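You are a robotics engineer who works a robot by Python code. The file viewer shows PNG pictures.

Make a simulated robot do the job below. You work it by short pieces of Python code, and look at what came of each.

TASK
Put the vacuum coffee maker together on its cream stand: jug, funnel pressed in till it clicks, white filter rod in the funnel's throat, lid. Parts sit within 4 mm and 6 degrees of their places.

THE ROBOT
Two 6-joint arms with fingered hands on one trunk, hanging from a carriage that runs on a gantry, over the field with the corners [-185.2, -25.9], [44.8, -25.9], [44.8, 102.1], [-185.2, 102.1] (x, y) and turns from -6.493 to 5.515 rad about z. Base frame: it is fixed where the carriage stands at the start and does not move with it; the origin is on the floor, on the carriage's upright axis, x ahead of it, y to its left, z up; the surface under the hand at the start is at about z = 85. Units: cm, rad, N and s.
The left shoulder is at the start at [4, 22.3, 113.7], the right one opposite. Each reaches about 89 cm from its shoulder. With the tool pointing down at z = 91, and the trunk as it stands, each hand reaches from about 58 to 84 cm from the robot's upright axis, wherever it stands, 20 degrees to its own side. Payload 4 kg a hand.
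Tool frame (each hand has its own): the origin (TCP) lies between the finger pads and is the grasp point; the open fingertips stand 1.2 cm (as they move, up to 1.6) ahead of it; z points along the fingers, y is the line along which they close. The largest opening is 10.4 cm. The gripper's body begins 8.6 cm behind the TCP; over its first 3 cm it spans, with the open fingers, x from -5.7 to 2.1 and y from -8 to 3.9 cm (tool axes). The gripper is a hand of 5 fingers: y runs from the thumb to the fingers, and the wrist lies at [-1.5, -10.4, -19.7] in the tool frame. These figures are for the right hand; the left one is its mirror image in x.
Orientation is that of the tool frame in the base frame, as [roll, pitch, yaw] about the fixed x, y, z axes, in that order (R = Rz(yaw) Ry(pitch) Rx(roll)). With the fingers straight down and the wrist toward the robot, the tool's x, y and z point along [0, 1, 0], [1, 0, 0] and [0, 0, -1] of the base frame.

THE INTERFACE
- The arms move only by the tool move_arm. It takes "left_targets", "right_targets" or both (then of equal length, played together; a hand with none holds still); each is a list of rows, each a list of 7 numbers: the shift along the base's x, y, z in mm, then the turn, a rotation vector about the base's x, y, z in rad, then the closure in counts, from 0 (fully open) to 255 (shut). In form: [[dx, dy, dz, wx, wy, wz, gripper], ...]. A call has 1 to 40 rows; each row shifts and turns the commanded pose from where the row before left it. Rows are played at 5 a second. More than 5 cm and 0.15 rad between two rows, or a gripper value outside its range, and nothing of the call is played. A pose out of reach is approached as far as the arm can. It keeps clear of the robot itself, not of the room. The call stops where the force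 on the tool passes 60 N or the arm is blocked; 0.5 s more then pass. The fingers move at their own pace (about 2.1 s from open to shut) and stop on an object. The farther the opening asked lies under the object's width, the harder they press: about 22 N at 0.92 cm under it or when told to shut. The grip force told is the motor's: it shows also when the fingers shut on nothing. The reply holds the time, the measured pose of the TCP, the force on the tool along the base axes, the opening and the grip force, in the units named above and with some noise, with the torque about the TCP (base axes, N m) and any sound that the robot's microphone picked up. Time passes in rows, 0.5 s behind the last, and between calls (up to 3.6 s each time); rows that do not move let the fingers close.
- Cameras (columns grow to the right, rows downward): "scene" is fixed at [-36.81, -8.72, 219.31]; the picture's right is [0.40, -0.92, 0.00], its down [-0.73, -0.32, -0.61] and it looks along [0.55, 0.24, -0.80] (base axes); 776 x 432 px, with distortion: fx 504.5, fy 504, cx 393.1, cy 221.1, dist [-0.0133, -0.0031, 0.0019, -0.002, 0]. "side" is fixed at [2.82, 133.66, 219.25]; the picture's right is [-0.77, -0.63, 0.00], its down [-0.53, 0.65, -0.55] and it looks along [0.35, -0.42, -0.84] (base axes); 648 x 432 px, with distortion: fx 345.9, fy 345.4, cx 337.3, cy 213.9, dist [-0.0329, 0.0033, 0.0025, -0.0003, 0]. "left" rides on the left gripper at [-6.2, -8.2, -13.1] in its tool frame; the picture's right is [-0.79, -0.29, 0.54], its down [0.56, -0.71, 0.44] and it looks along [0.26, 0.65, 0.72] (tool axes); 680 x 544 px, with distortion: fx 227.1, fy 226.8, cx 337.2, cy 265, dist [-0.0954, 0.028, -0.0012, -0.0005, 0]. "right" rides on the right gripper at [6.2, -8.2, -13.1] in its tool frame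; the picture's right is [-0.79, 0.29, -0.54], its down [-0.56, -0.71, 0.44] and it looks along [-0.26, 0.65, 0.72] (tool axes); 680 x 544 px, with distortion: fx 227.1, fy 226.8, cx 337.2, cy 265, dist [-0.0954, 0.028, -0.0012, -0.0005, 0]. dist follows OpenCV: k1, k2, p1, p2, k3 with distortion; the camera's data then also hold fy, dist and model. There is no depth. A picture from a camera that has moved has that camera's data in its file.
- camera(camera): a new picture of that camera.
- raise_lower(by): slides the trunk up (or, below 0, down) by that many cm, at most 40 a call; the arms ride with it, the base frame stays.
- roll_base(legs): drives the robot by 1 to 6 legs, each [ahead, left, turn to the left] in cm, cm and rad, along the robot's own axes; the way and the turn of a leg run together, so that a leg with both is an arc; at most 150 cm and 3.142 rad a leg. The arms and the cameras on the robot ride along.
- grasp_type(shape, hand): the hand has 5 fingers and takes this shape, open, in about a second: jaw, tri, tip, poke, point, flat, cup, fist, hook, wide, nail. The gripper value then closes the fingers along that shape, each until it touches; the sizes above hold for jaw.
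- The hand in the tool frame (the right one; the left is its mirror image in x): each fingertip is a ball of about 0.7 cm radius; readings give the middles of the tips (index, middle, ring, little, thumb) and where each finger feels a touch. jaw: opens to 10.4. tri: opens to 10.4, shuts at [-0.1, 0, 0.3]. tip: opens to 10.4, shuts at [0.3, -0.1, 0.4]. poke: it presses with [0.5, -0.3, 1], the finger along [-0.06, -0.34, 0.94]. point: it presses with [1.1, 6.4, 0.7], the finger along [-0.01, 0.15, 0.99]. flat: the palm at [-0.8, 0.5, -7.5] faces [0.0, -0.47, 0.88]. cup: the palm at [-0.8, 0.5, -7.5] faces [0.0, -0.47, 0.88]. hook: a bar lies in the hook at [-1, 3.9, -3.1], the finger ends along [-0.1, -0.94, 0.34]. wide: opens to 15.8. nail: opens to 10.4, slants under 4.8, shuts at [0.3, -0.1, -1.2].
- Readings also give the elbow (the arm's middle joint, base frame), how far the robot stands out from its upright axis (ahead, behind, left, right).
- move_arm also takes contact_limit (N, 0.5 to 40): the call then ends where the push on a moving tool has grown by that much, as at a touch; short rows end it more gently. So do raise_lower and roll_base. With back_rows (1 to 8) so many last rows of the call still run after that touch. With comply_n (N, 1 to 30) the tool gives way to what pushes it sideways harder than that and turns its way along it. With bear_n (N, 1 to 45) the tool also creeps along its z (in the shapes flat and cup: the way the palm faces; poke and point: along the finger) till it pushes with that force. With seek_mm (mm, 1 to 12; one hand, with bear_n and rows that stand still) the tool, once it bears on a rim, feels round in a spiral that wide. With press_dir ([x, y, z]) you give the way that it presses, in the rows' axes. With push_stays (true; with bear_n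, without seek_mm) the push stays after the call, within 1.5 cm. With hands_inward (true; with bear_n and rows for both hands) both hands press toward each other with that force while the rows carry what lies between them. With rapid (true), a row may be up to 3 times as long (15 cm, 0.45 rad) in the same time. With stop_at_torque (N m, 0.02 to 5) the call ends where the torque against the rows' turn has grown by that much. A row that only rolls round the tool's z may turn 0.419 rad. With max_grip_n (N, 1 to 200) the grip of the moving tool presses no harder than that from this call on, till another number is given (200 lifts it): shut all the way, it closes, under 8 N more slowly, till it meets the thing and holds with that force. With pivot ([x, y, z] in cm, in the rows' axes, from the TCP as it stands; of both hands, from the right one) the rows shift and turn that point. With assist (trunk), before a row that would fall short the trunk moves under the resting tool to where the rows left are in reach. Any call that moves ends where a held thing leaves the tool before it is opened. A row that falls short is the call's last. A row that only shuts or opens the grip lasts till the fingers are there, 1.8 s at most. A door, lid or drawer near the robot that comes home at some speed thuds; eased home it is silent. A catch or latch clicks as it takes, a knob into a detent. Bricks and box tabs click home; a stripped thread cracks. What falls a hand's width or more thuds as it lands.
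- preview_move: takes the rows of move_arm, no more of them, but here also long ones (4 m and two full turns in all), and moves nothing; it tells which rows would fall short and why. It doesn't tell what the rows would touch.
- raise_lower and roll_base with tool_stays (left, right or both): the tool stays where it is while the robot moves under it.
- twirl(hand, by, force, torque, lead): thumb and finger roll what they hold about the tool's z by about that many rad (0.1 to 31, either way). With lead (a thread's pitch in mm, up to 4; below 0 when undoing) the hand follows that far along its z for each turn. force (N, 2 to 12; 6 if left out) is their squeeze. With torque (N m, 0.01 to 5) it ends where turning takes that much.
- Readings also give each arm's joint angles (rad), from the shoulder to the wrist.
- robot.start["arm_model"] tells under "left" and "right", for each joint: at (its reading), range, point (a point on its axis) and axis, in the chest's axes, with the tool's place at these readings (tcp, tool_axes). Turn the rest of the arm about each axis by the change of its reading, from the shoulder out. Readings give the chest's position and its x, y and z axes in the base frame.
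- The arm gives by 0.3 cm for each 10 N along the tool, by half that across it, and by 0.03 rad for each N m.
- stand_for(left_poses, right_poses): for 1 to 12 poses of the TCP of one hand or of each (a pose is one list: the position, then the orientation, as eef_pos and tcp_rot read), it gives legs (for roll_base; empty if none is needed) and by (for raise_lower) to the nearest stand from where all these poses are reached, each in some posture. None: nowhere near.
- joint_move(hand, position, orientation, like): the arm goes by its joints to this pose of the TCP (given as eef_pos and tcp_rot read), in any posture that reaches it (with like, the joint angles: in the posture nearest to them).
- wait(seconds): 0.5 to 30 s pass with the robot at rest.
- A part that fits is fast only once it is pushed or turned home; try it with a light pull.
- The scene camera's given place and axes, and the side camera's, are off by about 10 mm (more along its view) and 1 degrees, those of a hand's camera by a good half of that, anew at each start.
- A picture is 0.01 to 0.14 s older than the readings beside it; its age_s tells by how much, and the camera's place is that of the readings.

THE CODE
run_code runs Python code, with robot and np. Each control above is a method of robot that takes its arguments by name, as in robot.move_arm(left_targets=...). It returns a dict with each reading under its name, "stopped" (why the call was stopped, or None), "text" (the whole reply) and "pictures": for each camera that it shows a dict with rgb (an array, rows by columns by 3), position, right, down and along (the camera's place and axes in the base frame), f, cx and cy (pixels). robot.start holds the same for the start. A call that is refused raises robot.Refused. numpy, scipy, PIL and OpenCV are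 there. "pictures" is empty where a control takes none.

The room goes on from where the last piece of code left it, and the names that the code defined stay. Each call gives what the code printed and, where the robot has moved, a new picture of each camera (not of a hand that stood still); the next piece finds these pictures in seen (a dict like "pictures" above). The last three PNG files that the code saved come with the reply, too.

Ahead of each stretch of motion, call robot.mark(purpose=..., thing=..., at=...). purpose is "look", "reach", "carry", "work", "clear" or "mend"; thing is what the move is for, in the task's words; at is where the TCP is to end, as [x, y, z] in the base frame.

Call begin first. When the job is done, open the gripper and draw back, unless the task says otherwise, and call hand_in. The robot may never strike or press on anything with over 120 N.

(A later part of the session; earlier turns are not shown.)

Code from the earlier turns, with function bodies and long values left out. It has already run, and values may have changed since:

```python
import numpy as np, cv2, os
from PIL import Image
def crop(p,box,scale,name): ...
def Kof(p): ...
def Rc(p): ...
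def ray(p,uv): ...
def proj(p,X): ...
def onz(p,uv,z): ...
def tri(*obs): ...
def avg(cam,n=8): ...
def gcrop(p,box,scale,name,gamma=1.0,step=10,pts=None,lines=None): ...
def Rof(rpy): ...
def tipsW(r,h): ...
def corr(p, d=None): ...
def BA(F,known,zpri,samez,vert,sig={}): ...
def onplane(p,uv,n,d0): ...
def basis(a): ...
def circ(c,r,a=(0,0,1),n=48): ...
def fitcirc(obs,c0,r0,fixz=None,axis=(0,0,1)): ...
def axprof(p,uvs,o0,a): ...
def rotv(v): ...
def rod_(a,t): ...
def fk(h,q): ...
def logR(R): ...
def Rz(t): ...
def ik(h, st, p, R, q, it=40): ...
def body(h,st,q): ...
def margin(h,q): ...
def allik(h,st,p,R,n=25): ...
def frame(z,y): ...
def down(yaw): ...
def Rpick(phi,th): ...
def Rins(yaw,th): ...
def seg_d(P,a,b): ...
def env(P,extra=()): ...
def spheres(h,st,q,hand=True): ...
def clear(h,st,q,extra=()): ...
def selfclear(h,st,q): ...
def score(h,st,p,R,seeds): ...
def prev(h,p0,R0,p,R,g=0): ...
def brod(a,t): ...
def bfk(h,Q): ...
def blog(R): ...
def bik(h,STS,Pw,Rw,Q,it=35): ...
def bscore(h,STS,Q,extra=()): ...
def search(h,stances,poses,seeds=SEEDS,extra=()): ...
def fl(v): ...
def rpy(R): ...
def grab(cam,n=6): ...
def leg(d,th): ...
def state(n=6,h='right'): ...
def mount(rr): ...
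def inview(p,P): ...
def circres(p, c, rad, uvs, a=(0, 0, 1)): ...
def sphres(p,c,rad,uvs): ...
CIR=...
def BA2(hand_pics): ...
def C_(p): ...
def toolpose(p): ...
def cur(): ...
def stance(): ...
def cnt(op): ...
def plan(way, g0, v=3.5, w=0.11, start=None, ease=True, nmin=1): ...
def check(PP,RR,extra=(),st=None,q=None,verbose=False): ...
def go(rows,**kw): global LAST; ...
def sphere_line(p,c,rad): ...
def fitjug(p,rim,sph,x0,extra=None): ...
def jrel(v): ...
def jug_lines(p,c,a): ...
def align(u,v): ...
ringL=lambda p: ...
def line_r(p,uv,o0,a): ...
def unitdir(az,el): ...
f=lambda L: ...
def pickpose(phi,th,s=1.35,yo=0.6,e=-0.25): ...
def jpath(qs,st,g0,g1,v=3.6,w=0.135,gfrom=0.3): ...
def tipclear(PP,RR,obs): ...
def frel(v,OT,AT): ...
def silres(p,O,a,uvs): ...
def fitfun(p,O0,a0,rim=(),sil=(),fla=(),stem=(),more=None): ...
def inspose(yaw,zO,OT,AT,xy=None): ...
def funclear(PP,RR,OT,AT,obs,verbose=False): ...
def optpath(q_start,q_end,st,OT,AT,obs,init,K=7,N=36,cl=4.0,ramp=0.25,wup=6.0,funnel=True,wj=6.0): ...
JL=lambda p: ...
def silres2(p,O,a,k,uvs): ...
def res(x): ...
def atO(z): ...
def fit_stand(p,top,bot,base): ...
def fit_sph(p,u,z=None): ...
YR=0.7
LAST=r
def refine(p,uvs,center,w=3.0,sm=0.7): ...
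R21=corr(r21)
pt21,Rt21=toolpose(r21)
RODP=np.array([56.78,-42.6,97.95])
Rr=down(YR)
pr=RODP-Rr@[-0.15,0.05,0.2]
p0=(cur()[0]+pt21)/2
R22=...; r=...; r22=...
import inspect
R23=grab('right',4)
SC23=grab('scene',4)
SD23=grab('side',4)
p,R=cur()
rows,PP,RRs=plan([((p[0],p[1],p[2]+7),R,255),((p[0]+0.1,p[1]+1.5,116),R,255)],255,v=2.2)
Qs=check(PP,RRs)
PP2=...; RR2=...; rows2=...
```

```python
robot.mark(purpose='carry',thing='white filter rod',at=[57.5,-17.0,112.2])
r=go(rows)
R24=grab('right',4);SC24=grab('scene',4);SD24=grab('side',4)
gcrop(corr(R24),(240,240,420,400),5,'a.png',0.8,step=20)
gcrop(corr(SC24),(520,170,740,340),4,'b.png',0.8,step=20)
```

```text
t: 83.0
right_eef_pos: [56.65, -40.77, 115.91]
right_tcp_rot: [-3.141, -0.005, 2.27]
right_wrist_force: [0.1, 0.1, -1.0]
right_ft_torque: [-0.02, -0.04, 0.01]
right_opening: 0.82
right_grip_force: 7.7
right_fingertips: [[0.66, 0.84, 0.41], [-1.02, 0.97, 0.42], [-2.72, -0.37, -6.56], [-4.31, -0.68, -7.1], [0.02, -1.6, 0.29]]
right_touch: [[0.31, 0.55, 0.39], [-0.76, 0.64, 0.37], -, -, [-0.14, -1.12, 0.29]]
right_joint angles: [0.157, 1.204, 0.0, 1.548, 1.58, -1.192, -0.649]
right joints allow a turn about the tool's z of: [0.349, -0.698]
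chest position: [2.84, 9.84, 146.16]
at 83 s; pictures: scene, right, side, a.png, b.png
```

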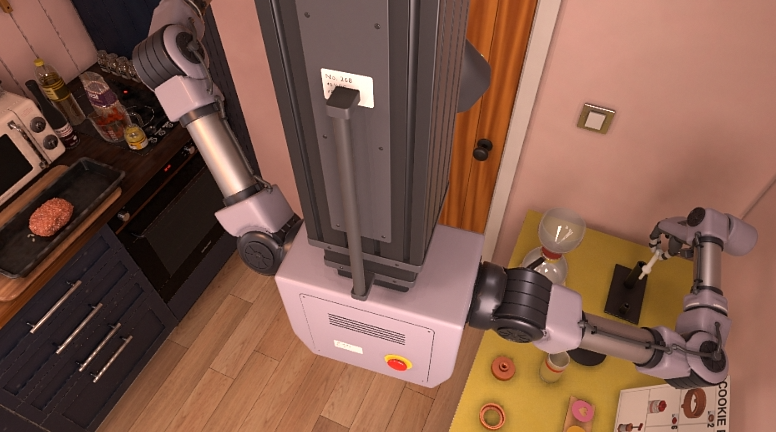

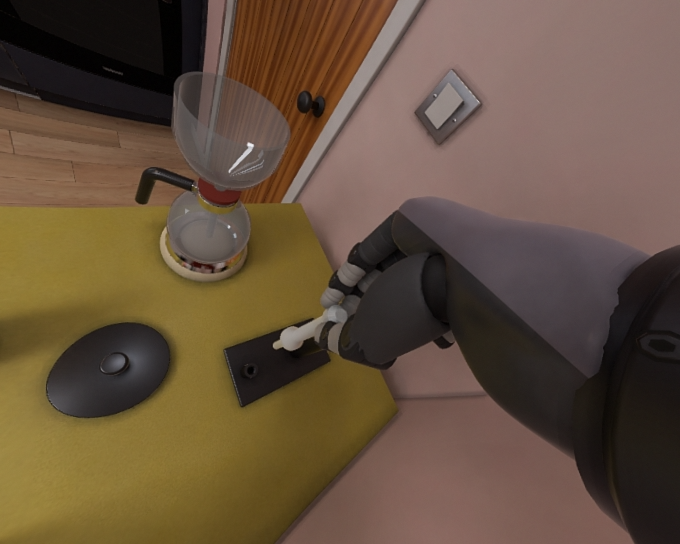

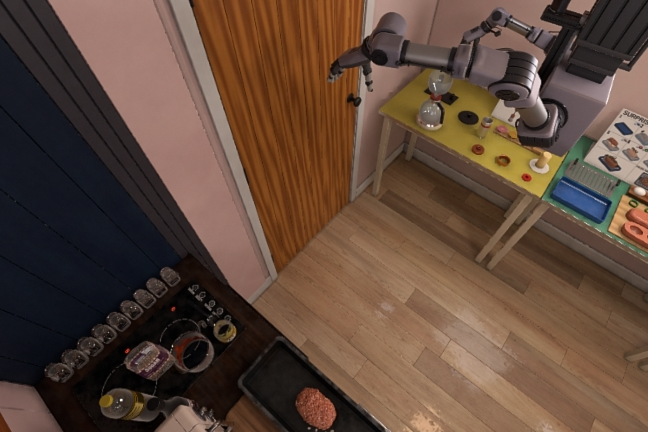

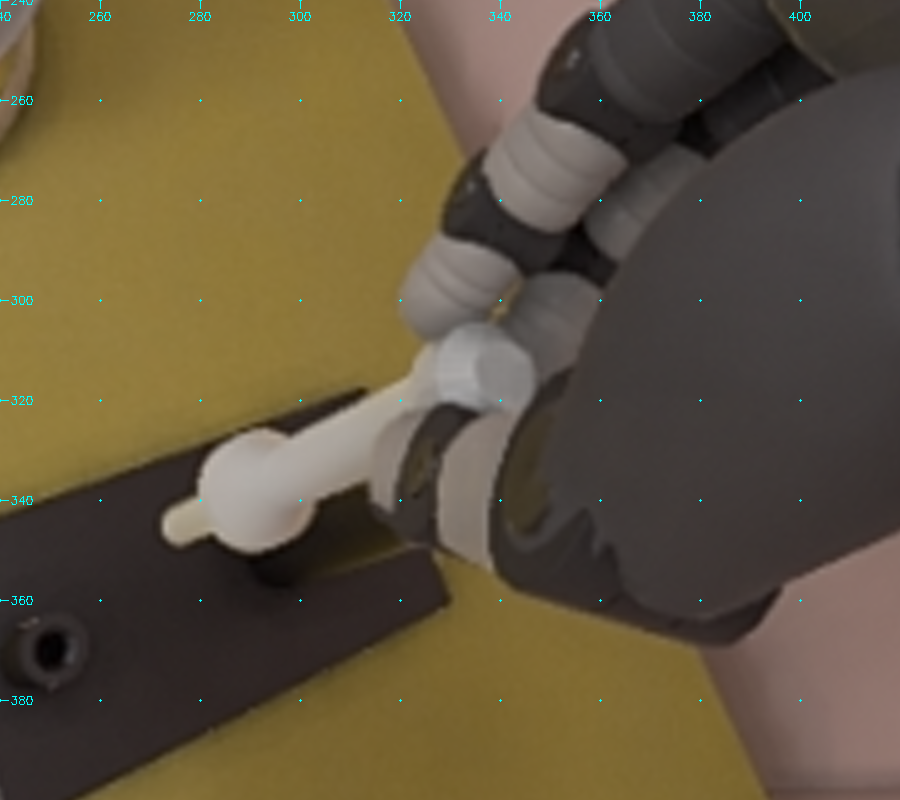

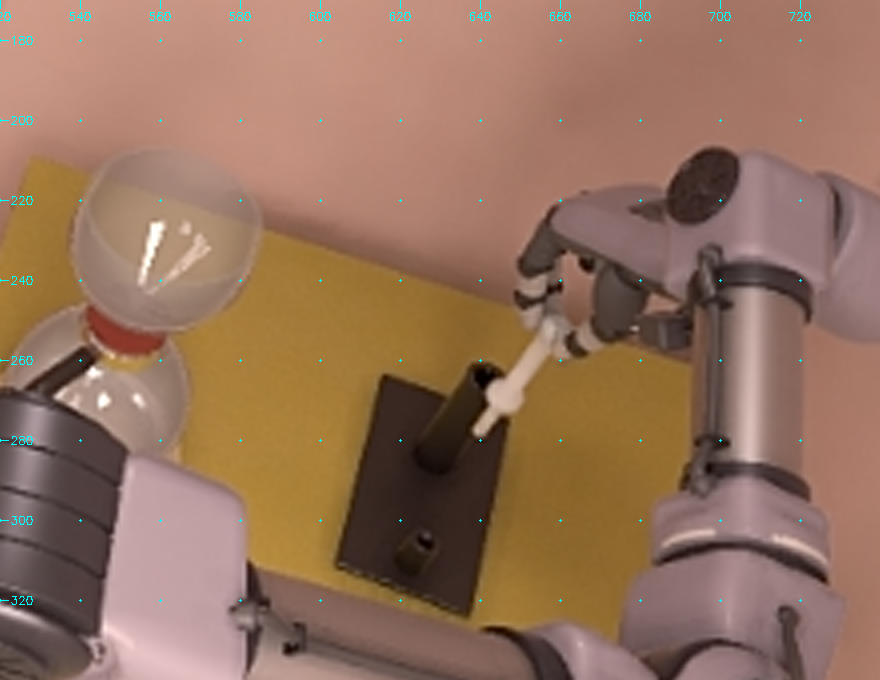

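```python
Rr=corr(R24);Sc=corr(SC24)
pt,Rt=toolpose(R24);print(pt.round(2),rpy(Rt))
gcrop(Sc,(630,240,675,290),16,'a.png',0.8,step=5)
gcrop(Rr,(265,295,355,360),11,'b.png',0.8,step=5)
for nm,a,b in [('bulb',(291.3,338),(646,269)),('tail',(276,345),(640,277.8)),('knob',(333,317),(658,252))]:
    X,e=tri((Rr,a),(Sc,b));print(nm,X,e,(Rt.T@(X-pt)).round(2))
# compare to earlier in-rack picture
gcrop(corr(R23),(265,295,355,360),11,'c.png',0.8,step=5)
```

```text
[ 56.8  -40.91 115.86] [-3.1415760437015647, -0.00457823007572844, 2.2700352431284836]
bulb [ 56.82 -41.03 107.56] [0.05, 0.05] [-0.14 -0.06  8.3 ]
tail [ 56.63 -40.99 103.49] [0.1, 0.1] [-0.01 -0.18 12.37]
knob [ 56.93 -41.05 115.27] [0.02, 0.02] [-0.19  0.01  0.59]
at 83 s; pictures: a.png, b.png, c.png
```

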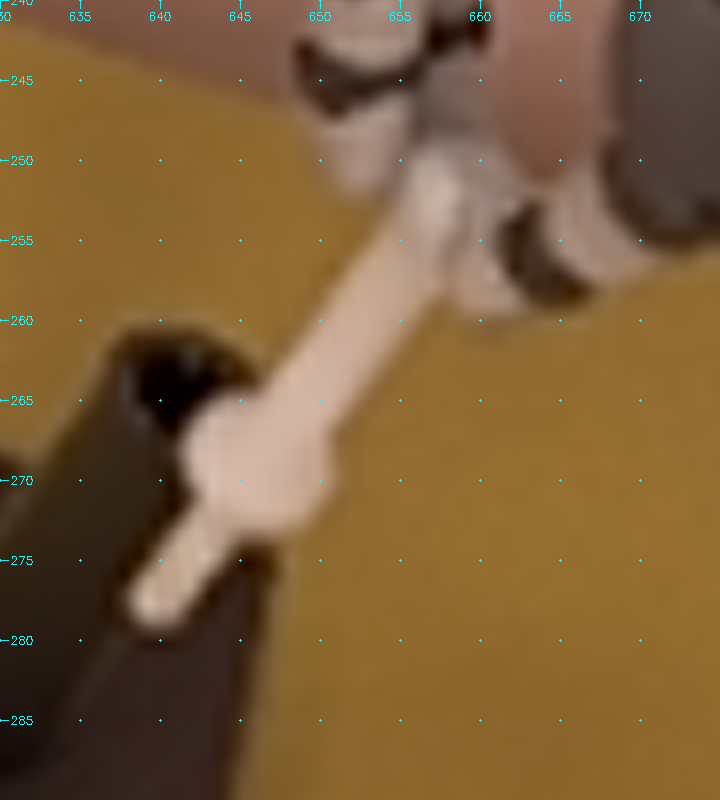

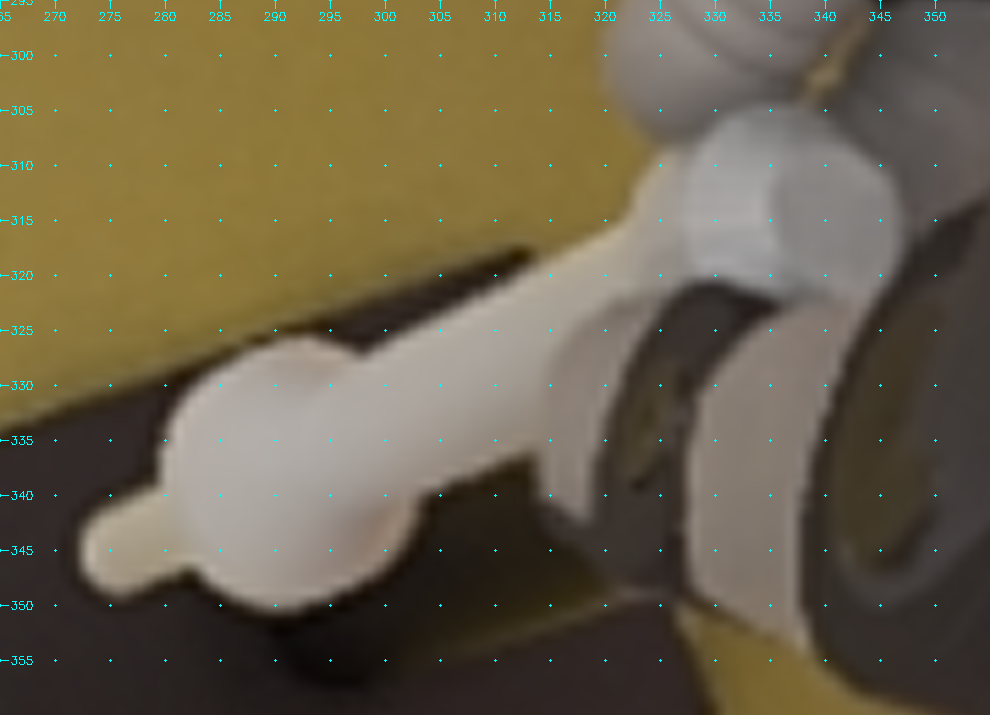

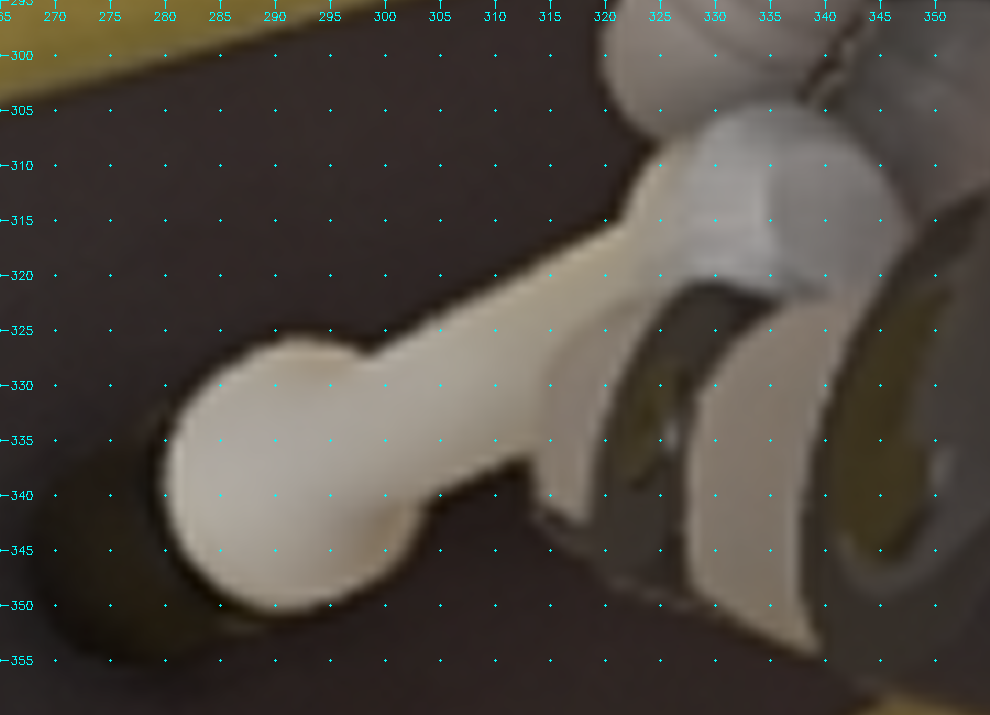

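```python
R=down(0.7)
rows,PP,RRs=plan([((57.0,-34.5,125.5),R,255),((57.3,-26.5,129),R,255),((57.45,-20.5,128.6),R,255),((57.5,-17.4,124.5),R,255),((57.5,-17.05,119.0),R,255)],255,v=3.0)
Qs=check(PP,RRs,verbose=True)
pv=robot.preview_move(right_targets=rows)['text'];print(pv)
assert 'every row is in reach' in pv
r=go(rows)
R25=grab('right',4);SC25=grab('scene',4);SD25=grab('side',4)
gcrop(corr(R25),(180,230,420,440),4,'a.png',0.8,step=20)
gcrop(corr(SC25),(515,170,625,290),7,'b.png',0.8,step=10)
```

```text
n 16 ikerr 0.02 env 12.8 @ 0 jmargin 0.21 @ 12 min|q5| 1.18 maxdq 0.12 end [ 0.36  0.56  0.    2.05  0.89 -1.68 -0.18]
   [ 56.6 -40.8 115.9] [ 0.15  1.21  0.    1.56  1.59 -1.18 -0.64] 12.8
   [ 56.7 -40.5 116.7] [ 0.14  1.23  0.    1.57  1.6  -1.18 -0.63] 13.1
   [ 56.7 -39.8 118.4] [ 0.15  1.26  0.    1.61  1.61 -1.18 -0.59] 13.7
   [ 56.8 -38.7 120.7] [ 0.16  1.29  0.    1.66  1.62 -1.19 -0.52] 14.9
   [ 56.9 -37.1 122.9] [ 0.19  1.31  0.    1.72  1.62 -1.21 -0.45] 15.4
   [ 57.  -35.3 124.8] [ 0.24  1.3   0.    1.77  1.59 -1.26 -0.38] 15.6
   [ 57.1 -33.4 126.3] [ 0.29  1.26  0.    1.83  1.54 -1.32 -0.31] 16.0
   [ 57.1 -30.9 127.8] [ 0.37  1.19  0.    1.88  1.48 -1.41 -0.23] 17.0
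   [ 57.2 -28.2 128.8] [ 0.43  1.09  0.    1.94  1.4  -1.51 -0.16] 18.6
   [ 57.3 -25.5 129. ] [ 0.48  0.99  0.    1.99  1.32 -1.59 -0.11] 19.3
   [ 57.4 -22.6 128.8] [ 0.52  0.87  0.    2.03  1.23 -1.69 -0.07] 20.6
   [ 57.5 -20.2 128.5] [ 0.54  0.76  0.    2.06  1.14 -1.77 -0.05] 22.0
   [ 57.5 -18.2 126.5] [ 0.51  0.66  0.    2.08  1.04 -1.79 -0.07] 19.2
   [ 57.5 -17.3 123.9] [ 0.46  0.61  0.    2.08  0.97 -1.77 -0.1 ] 17.4
   [ 57.5 -17.1 121.5] [ 0.41  0.59  0.    2.07  0.93 -1.73 -0.14] 16.3
   [ 57.5 -17.1 119.8] [ 0.38  0.57  0.    2.06  0.9  -1.7  -0.16] 15.7
   [ 57.5 -17.1 119. ] [ 0.36  0.56  0.    2.05  0.89 -1.68 -0.18] 15.5
every row is in reach
right fingertips at the last pose, as now bent (base frame): [[58.0, -16.2, 118.7], [59.1, -17.4, 118.7], [59.1, -19.6, 125.7], [59.9, -21.0, 126.2], [56.5, -18.3, 118.8]]
t: 86.6
right_eef_pos: [57.72, -17.32, 119.05]
right_tcp_rot: [-3.142, -0.001, 2.269]
right_wrist_force: [0.2, -0.8, -0.9]
right_ft_torque: [0.04, -0.03, -0.01]
right_opening: 0.74
right_grip_force: 8.0
right_fingertips: [[0.66, 0.84, 0.41], [-0.97, 0.81, 0.39], [-2.72, -0.37, -6.56], [-4.31, -0.68, -7.1], [0.02, -1.6, 0.29]]
right_touch: [[0.29, 0.45, 0.4], [-0.8, 0.49, 0.43], -, -, [-0.07, -1.08, 0.26]]
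right_joint angles: [0.363, 0.569, 0.0, 2.042, 0.897, -1.677, -0.18]
right joints allow a turn about the tool's z of: [1.92, -0.873]
chest position: [2.84, 9.84, 146.16]
at 87 s; pictures: scene, right, side, a.png, b.png
```

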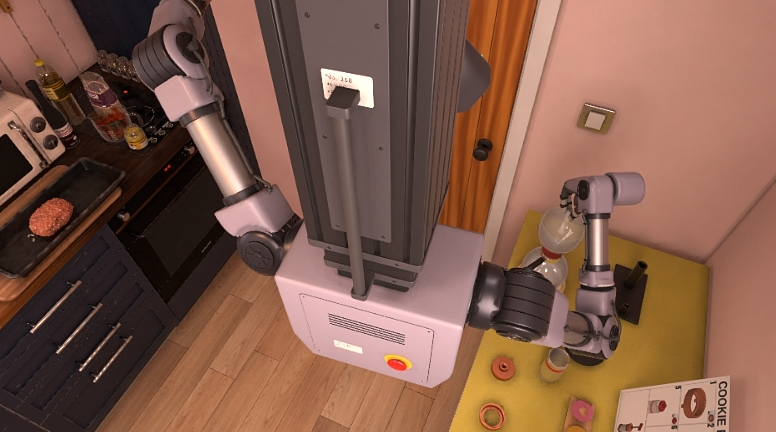

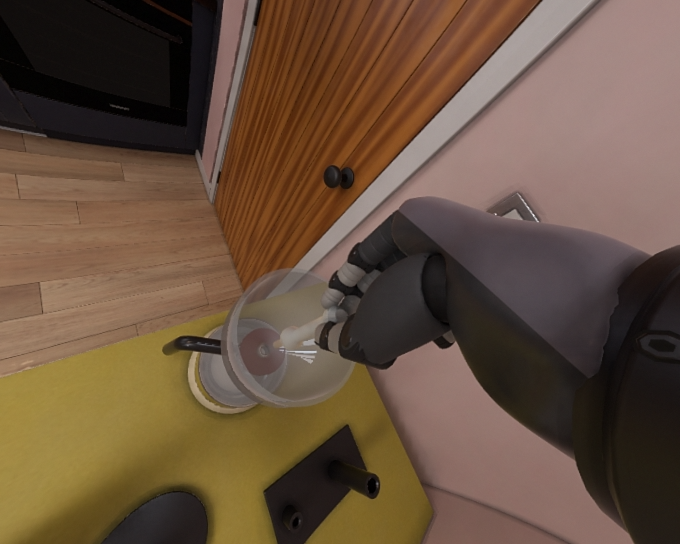

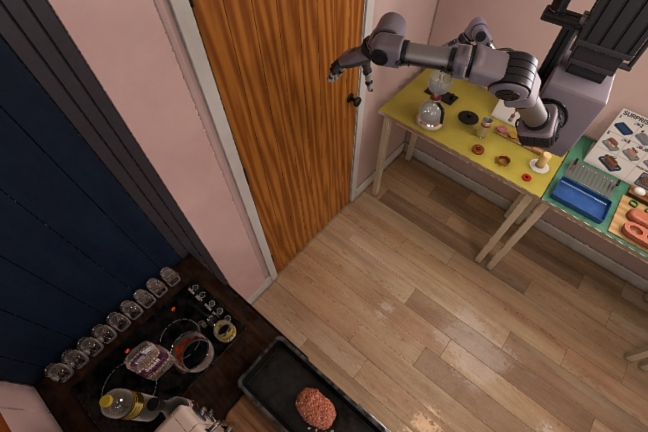

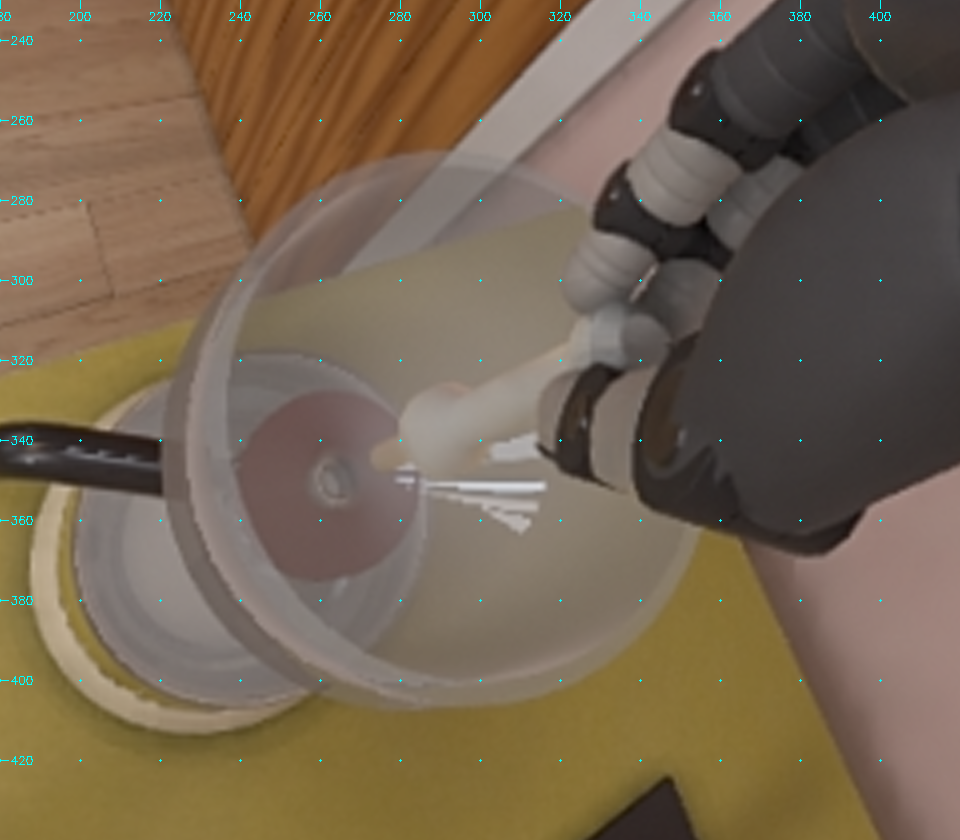

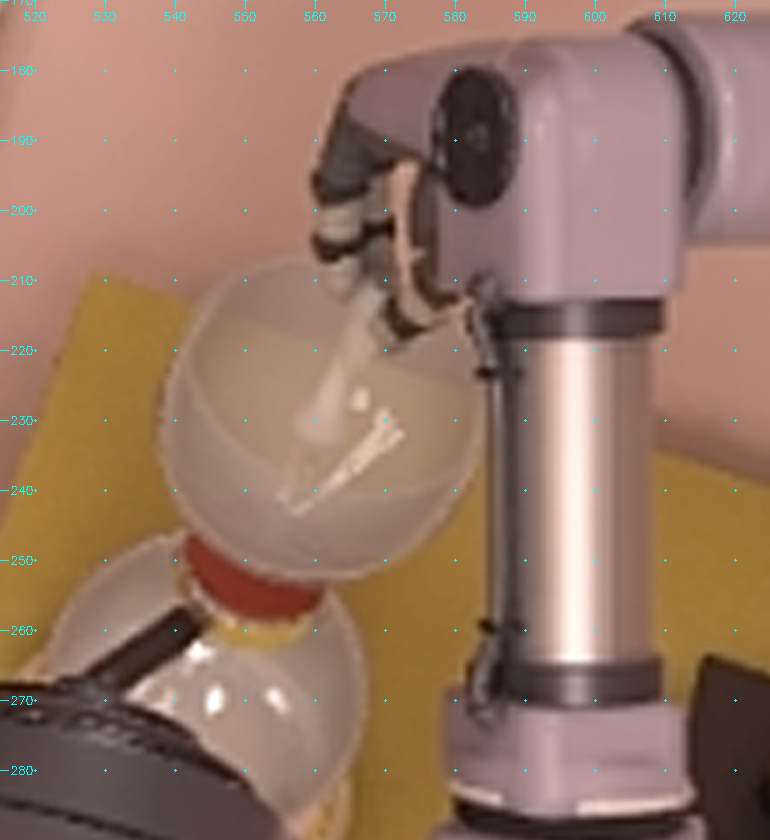

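```python
R25=grab('right',10)
Rr=corr(R25);Sc=corr(SC25)
pt,Rt=toolpose(R25);print(pt.round(2),np.round(rpy(Rt),3))
for z in [102.2,102.6,103]:
    print(z,onz(Rr,(263,350.3),z))
tail=pt+Rt@np.array([-0.01,-0.18,12.37]);bulb=pt+Rt@np.array([-0.14,-0.06,8.3]);print(tail.round(2),bulb.round(2),proj(Rr,[tail,bulb]))
L=[proj(Rr,circ((57.45,-17.2,114.3),5.9)),proj(Rr,circ((57.45,-17.2,114.3),5.65)),proj(Rr,circ((57.45,-17.2,102.6),0.86)),proj(Rr,circ((57.45,-17.2,102.2),3.05))]
gcrop(Rr,(215,255,375,415),6,'a.png',0.9,step=10,lines=L)
gcrop(Rr,(215,255,375,415),6,'b.png',0.9,step=10)
gcrop(Rr,(232,318,312,383),12,'c.png',0.9,step=5,pts=proj(Rr,[tail,tail-[0,0,3.6],tail-[0,0,4.3]]))
```

```text
[ 57.66 -17.26 118.94] [-3.139  0.     2.269]
102.2 [ 57.413 -17.184 102.2  ]
102.6 [ 57.286 -17.192 102.6  ]
103 [ 57.16  -17.201 103.   ]
[ 57.51 -17.41 106.58] [ 57.7  -17.42 110.64] [[275.794 345.96 ]
 [291.171 338.503]]
at 87 s; pictures: a.png, b.png, c.png
```

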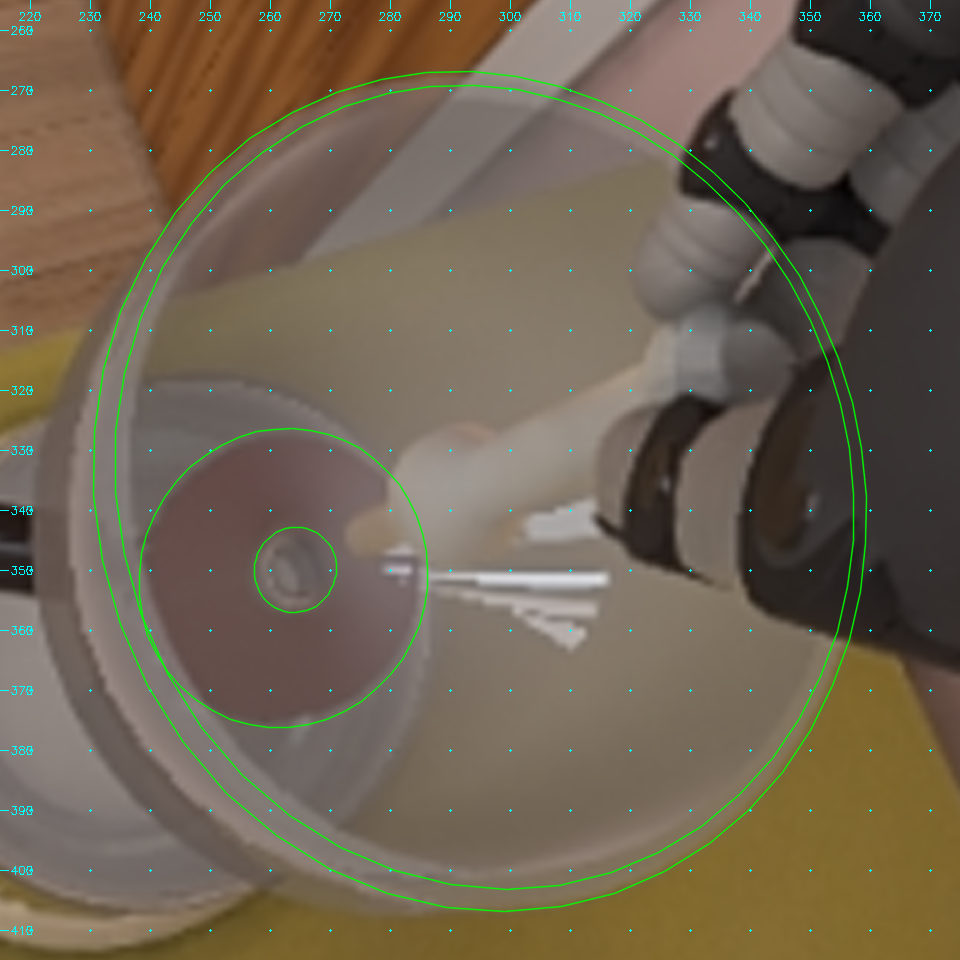

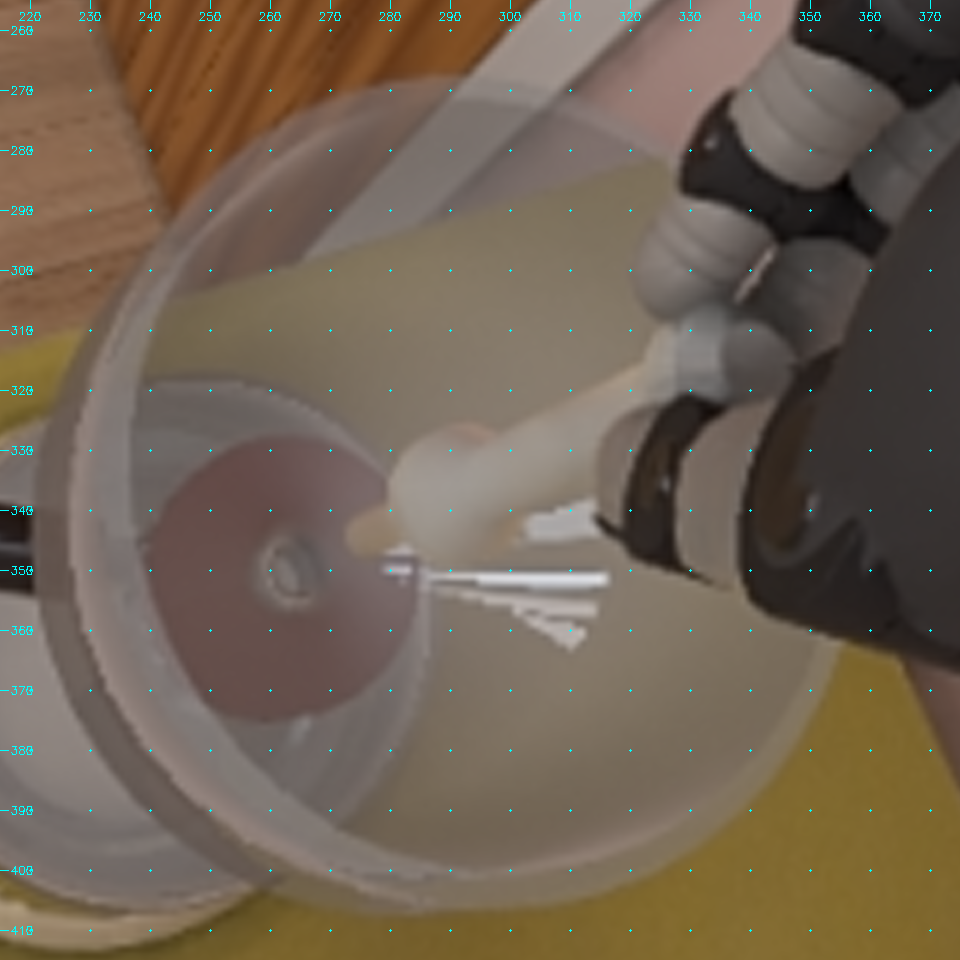

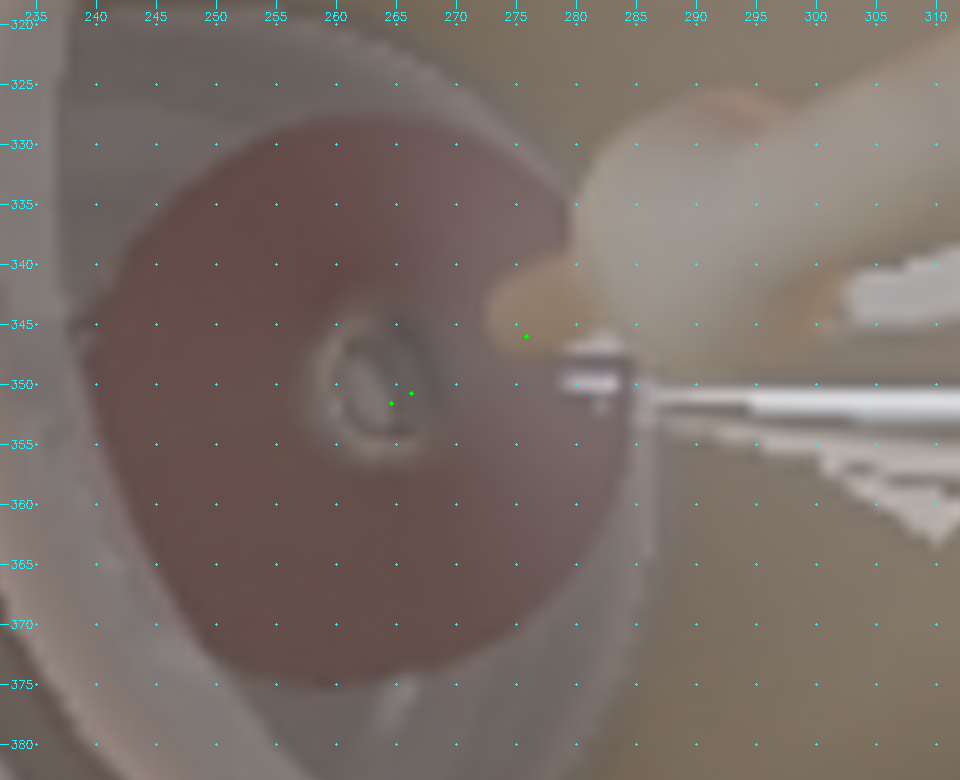

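```python
rows=[[-1,0.2,-5,0,0,0,255],[-1,0.2,-5,0,0,0,255]]+[[0,0,-5,0,0,0,255]]*9+[[0,0,-2.5,0,0,0,255]]*3+[[0,0,-1.5,0,0,0,255]]*6
print(118.97+sum(r[2] for r in rows)/10)
r=go(rows,contact_limit=2.0)
R26=grab('right',6);SC26=grab('scene',6);SD26=grab('side',4)
gcrop(corr(R26),(200,210,440,430),4,'a.png',0.8,step=20)
gcrop(corr(SC26),(515,170,625,290),7,'b.png',0.8,step=10)
print(toolpose(R26)[0])
```

```text
111.82
t: 90.8
right_eef_pos: [57.5, -17.2, 112.43]
right_tcp_rot: [-3.142, -0.001, 2.269]
right_wrist_force: [-0.6, 0.6, 0.4]
right_ft_torque: [-0.01, -0.02, -0.02]
right_opening: 0.92
right_grip_force: 8.0
right_fingertips: [[0.66, 0.84, 0.41], [-0.97, 0.81, 0.39], [-2.72, -0.37, -6.56], [-4.31, -0.68, -7.1], [0.02, -1.6, 0.29]]
right_touch: [[0.34, 0.51, 0.41], [-0.76, 0.47, 0.44], -, -, [-0.08, -1.11, 0.27]]
right_joint angles: [0.257, 0.506, 0.0, 1.974, 0.812, -1.555, -0.286]
right joints allow a turn about the tool's z of: [2.269, -0.873]
chest position: [2.84, 9.85, 146.16]
stopped in row 19 (right hand): the force on the tool changed by as much as was asked; the commanded pose now lies on the row's line, as far along as the tool got
[ 57.416 -17.16  112.353]
at 91 s; pictures: scene, right, side, a.png, b.png
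```

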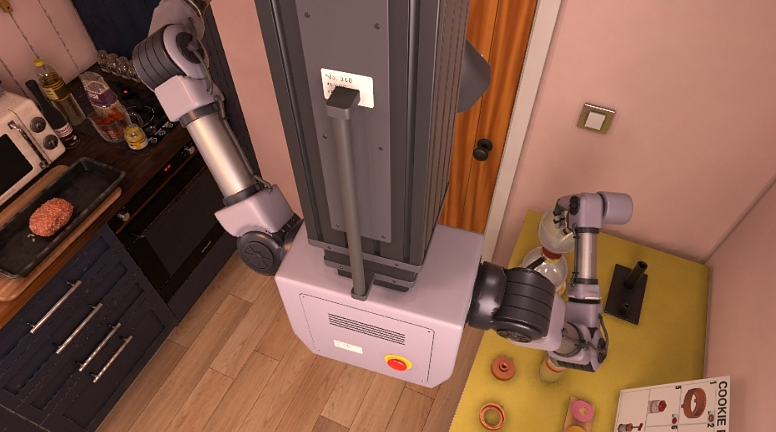

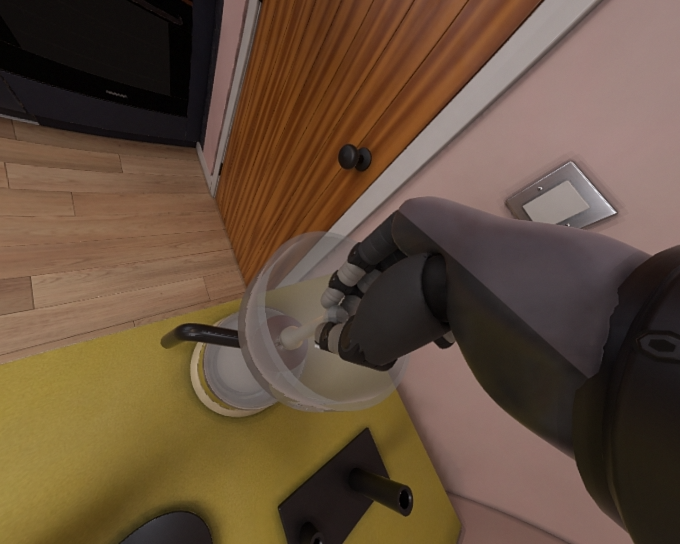

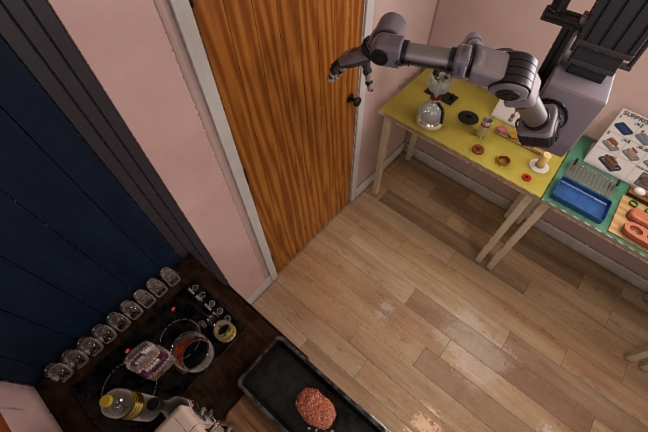

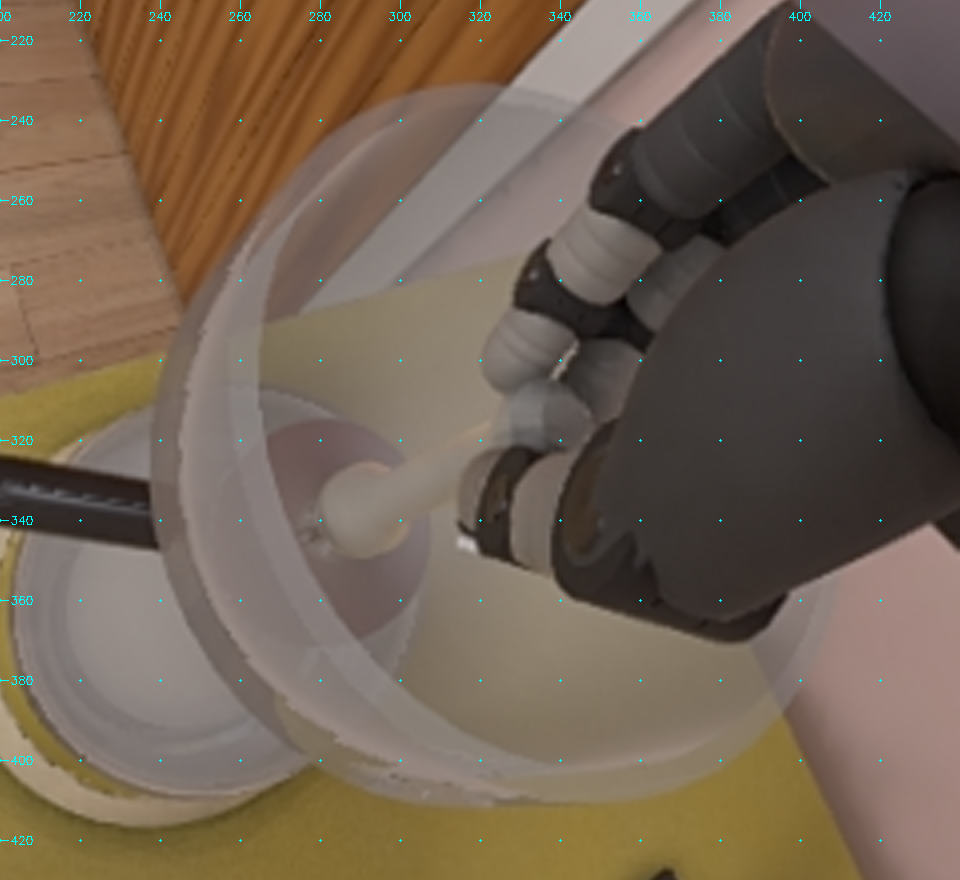

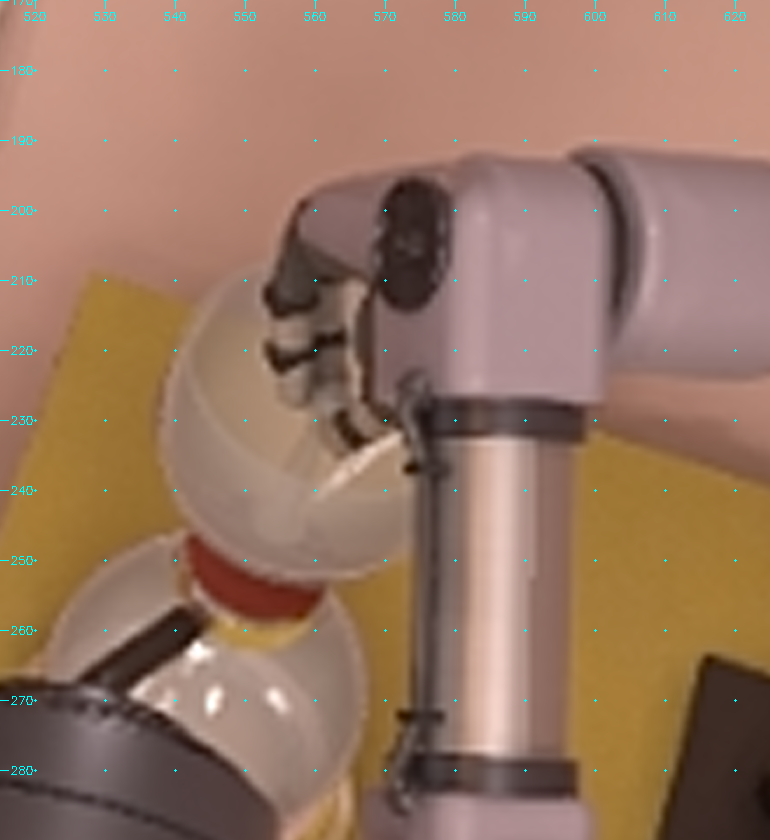

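```python
print(CIR['lid'])
gcrop(corr(R24),(40,310,185,425),7,'a.png',0.55,step=10)
gcrop(corr(R23),(0,245,170,430),5.5,'b.png',0.55,step=10)
gcrop(corr(R21),(0,245,190,430),5.5,'c.png',0.55,step=10)
print(toolpose(R21)[0],toolpose(R23)[0],toolpose(R24)[0])
```

```text
59],
        [145, 122,  60],
        [146, 124,  61],
        ...,
        [ 30,  26,  24],
        [ 29,  26,  23],
        [ 29,  26,  23]],

       [[145, 122,  60],
        [146, 123,  60],
        [147, 125,  62],
        ...,
        [ 29,  26,  24],
        [ 30,  26,  24],
        [ 29,  26,  23]],

       [[146, 123,  61],
        [147, 124,  61],
        [147, 124,  61],
        ...,
        [ 30,  26,  25],
        [ 30,  26,  24],
        [ 29,  26,  24]]], shape=(544, 680, 3), dtype=uint8), 'f32': array([[[ 77.   ,  38.75 ,  11.75 ],
        [ 80.25 ,  41.25 ,  13.25 ],
        [ 85.   ,  45.5  ,  15.625],
        ...,
        [116.875,  91.375,  85.875],
        [117.125,  91.5  ,  86.   ],
        [117.625,  92.   ,  86.25 ]],

       [[ 75.75 ,  37.75 ,  11.25 ],
        [ 77.75 ,  39.25 ,  11.875],
        [ 81.5  ,  42.25 ,  13.375],
        ...,
        [116.875,  91.375,  86.125],
        [117.625,  92.   ,  86.5  ],
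        [117.625,  91.875,  86.25 ]],

       [[ 75.   ,  36.75 ,  11.625],
        [ 76.375,  37.625,  11.875],
        [ 78.   ,  38.625,  11.375],
        ...,
        [117.   ,  91.75 ,  86.375],
        [116.75 ,  91.125,  85.875],
        [117.   ,  91.375,  85.75 ]],

       ...,

       [[144.375, 121.625,  59.   ],
        [145.   , 122.75 ,  60.   ],
        [146.75 , 124.375,  61.375],
        ...,
        [ 30.   ,  26.5  ,  24.375],
        [ 29.375,  26.375,  23.75 ],
        [ 29.375,  26.   ,  23.5  ]],

       [[145.5  , 122.625,  60.25 ],
        [146.375, 123.625,  60.875],
        [147.5  , 125.125,  62.125],
        ...,
        [ 29.75 ,  26.   ,  24.375],
        [ 30.   ,  26.5  ,  24.5  ],
        [ 29.5  ,  26.   ,  23.875]],

       [[146.125, 123.375,  61.   ],
        [147.   , 124.125,  61.625],
        [147.375, 124.625,  61.875],
        ...,
        [ 30.25 ,  26.375,  25.125],
        [ 30.25 ,  26.375,  24.75 ],
        [ 29.875,  26.   ,  24.25 ]]], shape=(544, 680, 3)), 'cam': 'right'}, [(237.7, 294), (262, 271.3), (291.3, 298), (266, 322.2), (245, 313), (282, 279.5)]), ({'position': array([-36.81,  -8.72, 219.31]), 'right': array([ 0.402, -0.916,  0.   ]), 'down': array([-0.729, -0.32 , -0.605]), 'along': array([ 0.554,  0.243, -0.796]), 'f': 504.5, 'cx': 393.1, 'cy': 221.1, 'fy': 504.0, 'dist': array([-0.013, -0.003,  0.002, -0.002,  0.   ]), 'model': 'radial', 'age_s': 0.117, 'rgb': array([[[129,  72,  36],
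        [119,  63,  27],
        [116,  62,  27],
        ...,
        [189, 133, 115],
        [189, 133, 115],
        [188, 132, 115]],

       [[121,  66,  31],
        [122,  68,  32],
        [118,  63,  28],
        ...,
        [189, 133, 115],
        [189, 132, 115],
        [188, 132, 114]],

       [[109,  57,  24],
        [122,  68,  33],
        [120,  66,  30],
        ...,
        [189, 133, 115],
        [189, 133, 115],
        [188, 132, 114]],

       ...,

       [[ 44,  32,  35],
        [ 44,  32,  34],
        [ 45,  33,  34],
        ...,
        [150, 101,  85],
        [150, 101,  85],
        [151, 102,  86]],

       [[ 44,  32,  34],
        [ 45,  32,  34],
        [ 46,  33,  34],
        ...,
        [151, 101,  85],
        [150, 101,  85],
        [150, 101,  85]],

       [[ 45,  32,  35],
        [ 44,  32,  33],
        [ 45,  33,  34],
        ...,
        [150, 101,  85],
        [150, 101,  85],
        [150, 101,  85]]], shape=(432, 776, 3), dtype=uint8), 'f32': array([[[129.375,  72.75 ,  36.25 ],
        [119.   ,  63.375,  27.625],
        [116.75 ,  62.375,  27.125],
        ...,
        [189.75 , 133.25 , 115.25 ],
        [189.75 , 133.5  , 115.75 ],
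        [188.75 , 132.75 , 115.375]],

       [[121.5  ,  66.5  ,  31.375],
        [122.875,  68.   ,  32.5  ],
        [118.375,  63.375,  28.125],
        ...,
        [189.375, 133.   , 115.   ],
        [189.25 , 132.875, 115.125],
        [188.5  , 132.125, 114.75 ]],

       [[109.75 ,  57.375,  24.375],
        [122.25 ,  68.25 ,  33.75 ],
        [120.75 ,  66.   ,  30.75 ],
        ...,
        [189.75 , 133.125, 115.375],
        [189.625, 133.125, 115.5  ],
        [188.75 , 132.25 , 114.875]],

       ...,

       [[ 44.875,  32.75 ,  35.   ],
        [ 44.625,  32.5  ,  34.375],
        [ 45.875,  33.5  ,  34.875],
        ...,
        [150.875, 101.375,  85.75 ],
        [150.875, 101.375,  85.625],
        [151.625, 102.5  ,  86.5  ]],

       [[ 44.75 ,  32.75 ,  34.875],
        [ 45.125,  32.75 ,  34.375],
        [ 46.125,  33.625,  34.625],
        ...,
        [151.   , 101.375,  85.625],
        [150.875, 101.375,  85.75 ],
        [150.625, 101.375,  85.25 ]],

       [[ 45.125,  32.625,  35.125],
        [ 44.25 ,  32.   ,  33.625],
        [ 45.625,  33.375,  34.5  ],
        ...,
        [150.875, 101.375,  85.625],
        [150.625, 101.   ,  85.375],
        [150.75 , 101.   ,  85.25 ]]], shape=(432, 776, 3)), 'cam': 'scene'}, [(564, 342), (581, 326), (606.7, 350), (590, 365.3)]), ({'position': array([ 35.77, -32.89, 124.94]), 'right': array([ 0.438, -0.716,  0.544]), 'down': array([-0.583, -0.687, -0.435]), 'along': array([ 0.685, -0.127, -0.718]), 'f': 227.1, 'cx': 337.2, 'cy': 265.0, 'fy': 226.8, 'dist': array([-0.095,  0.028, -0.001, -0.001,  0.   ]), 'model': 'radial', 'age_s': 0.03, 'rgb': array([[[125,  96,  90],
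        [126,  97,  92],
        [123,  95,  89],
        ...,
        [135, 109, 104],
        [136, 109, 104],
        [135, 109, 104]],

       [[125,  97,  91],
        [125,  96,  91],
        [126,  97,  92],
        ...,
        [135, 109, 104],
        [135, 110, 104],
        [135, 109, 103]],

       [[124,  95,  90],
        [125,  96,  90],
        [125,  96,  91],
        ...,
        [135, 109, 104],
        [135, 110, 103],
        [135, 109, 103]],

       ...,

       [[153, 132,  66],
        [150, 129,  63],
        [149, 128,  62],
        ...,
        [ 37,  31,  28],
        [ 36,  31,  27],
        [ 37,  31,  27]],

       [[151, 130,  65],
        [150, 128,  63],
        [150, 129,  64],
        ...,
        [ 37,  32,  28],
        [ 37,  32,  28],
        [ 36,  31,  28]],

       [[151, 130,  65],
        [152, 131,  66],
        [153, 132,  67],
        ...,
        [ 37,  32,  28],
        [ 37,  32,  28],
        [ 37,  32,  28]]], shape=(544, 680, 3), dtype=uint8), 'f32': array([[[125.125,  96.75 ,  90.75 ],
        [126.25 ,  97.5  ,  92.125],
        [123.625,  95.25 ,  89.625],
        ...,
        [135.5  , 109.5  , 104.5  ],
        [136.   , 109.875, 104.5  ],
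        [135.625, 109.625, 104.125]],

       [[125.   ,  97.   ,  91.125],
        [125.625,  96.5  ,  91.125],
        [126.375,  97.25 ,  92.25 ],
        ...,
        [135.375, 109.75 , 104.375],
        [135.875, 110.125, 104.625],
        [135.25 , 109.375, 103.75 ]],

       [[124.   ,  95.625,  90.125],
        [125.125,  96.25 ,  90.875],
        [125.625,  96.375,  91.375],
        ...,
        [135.5  , 109.75 , 104.   ],
        [135.375, 110.   , 103.875],
        [135.625, 109.875, 103.75 ]],

       ...,

       [[153.125, 132.   ,  66.   ],
        [150.5  , 129.5  ,  63.5  ],
        [149.625, 128.375,  62.875],
        ...,
        [ 37.375,  31.875,  28.125],
        [ 36.625,  31.125,  27.375],
        [ 37.   ,  31.375,  27.75 ]],

       [[151.875, 130.875,  65.375],
        [150.   , 128.75 ,  63.5  ],
        [150.75 , 129.375,  64.   ],
        ...,
        [ 37.625,  32.375,  28.5  ],
        [ 37.5  ,  32.125,  28.5  ],
        [ 36.875,  31.5  ,  28.   ]],

       [[151.25 , 130.25 ,  65.25 ],
        [152.375, 131.125,  66.375],
        [153.75 , 132.625,  67.625],
        ...,
        [ 37.   ,  32.375,  28.125],
        [ 37.125,  32.125,  28.25 ],
        [ 37.   ,  32.   ,  28.25 ]]], shape=(544, 680, 3)), 'cam': 'right'}, [(166.8, 377), (180, 343.5), (217, 327), (248, 342), (256.3, 366), (242, 399), (205, 414.2), (177, 404.5)])]}
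[ 57.18  -42.603 105.392] [ 56.707 -42.413  98.283] [ 56.802 -40.913 115.862]
at 91 s; pictures: a.png, b.png, c.png
```

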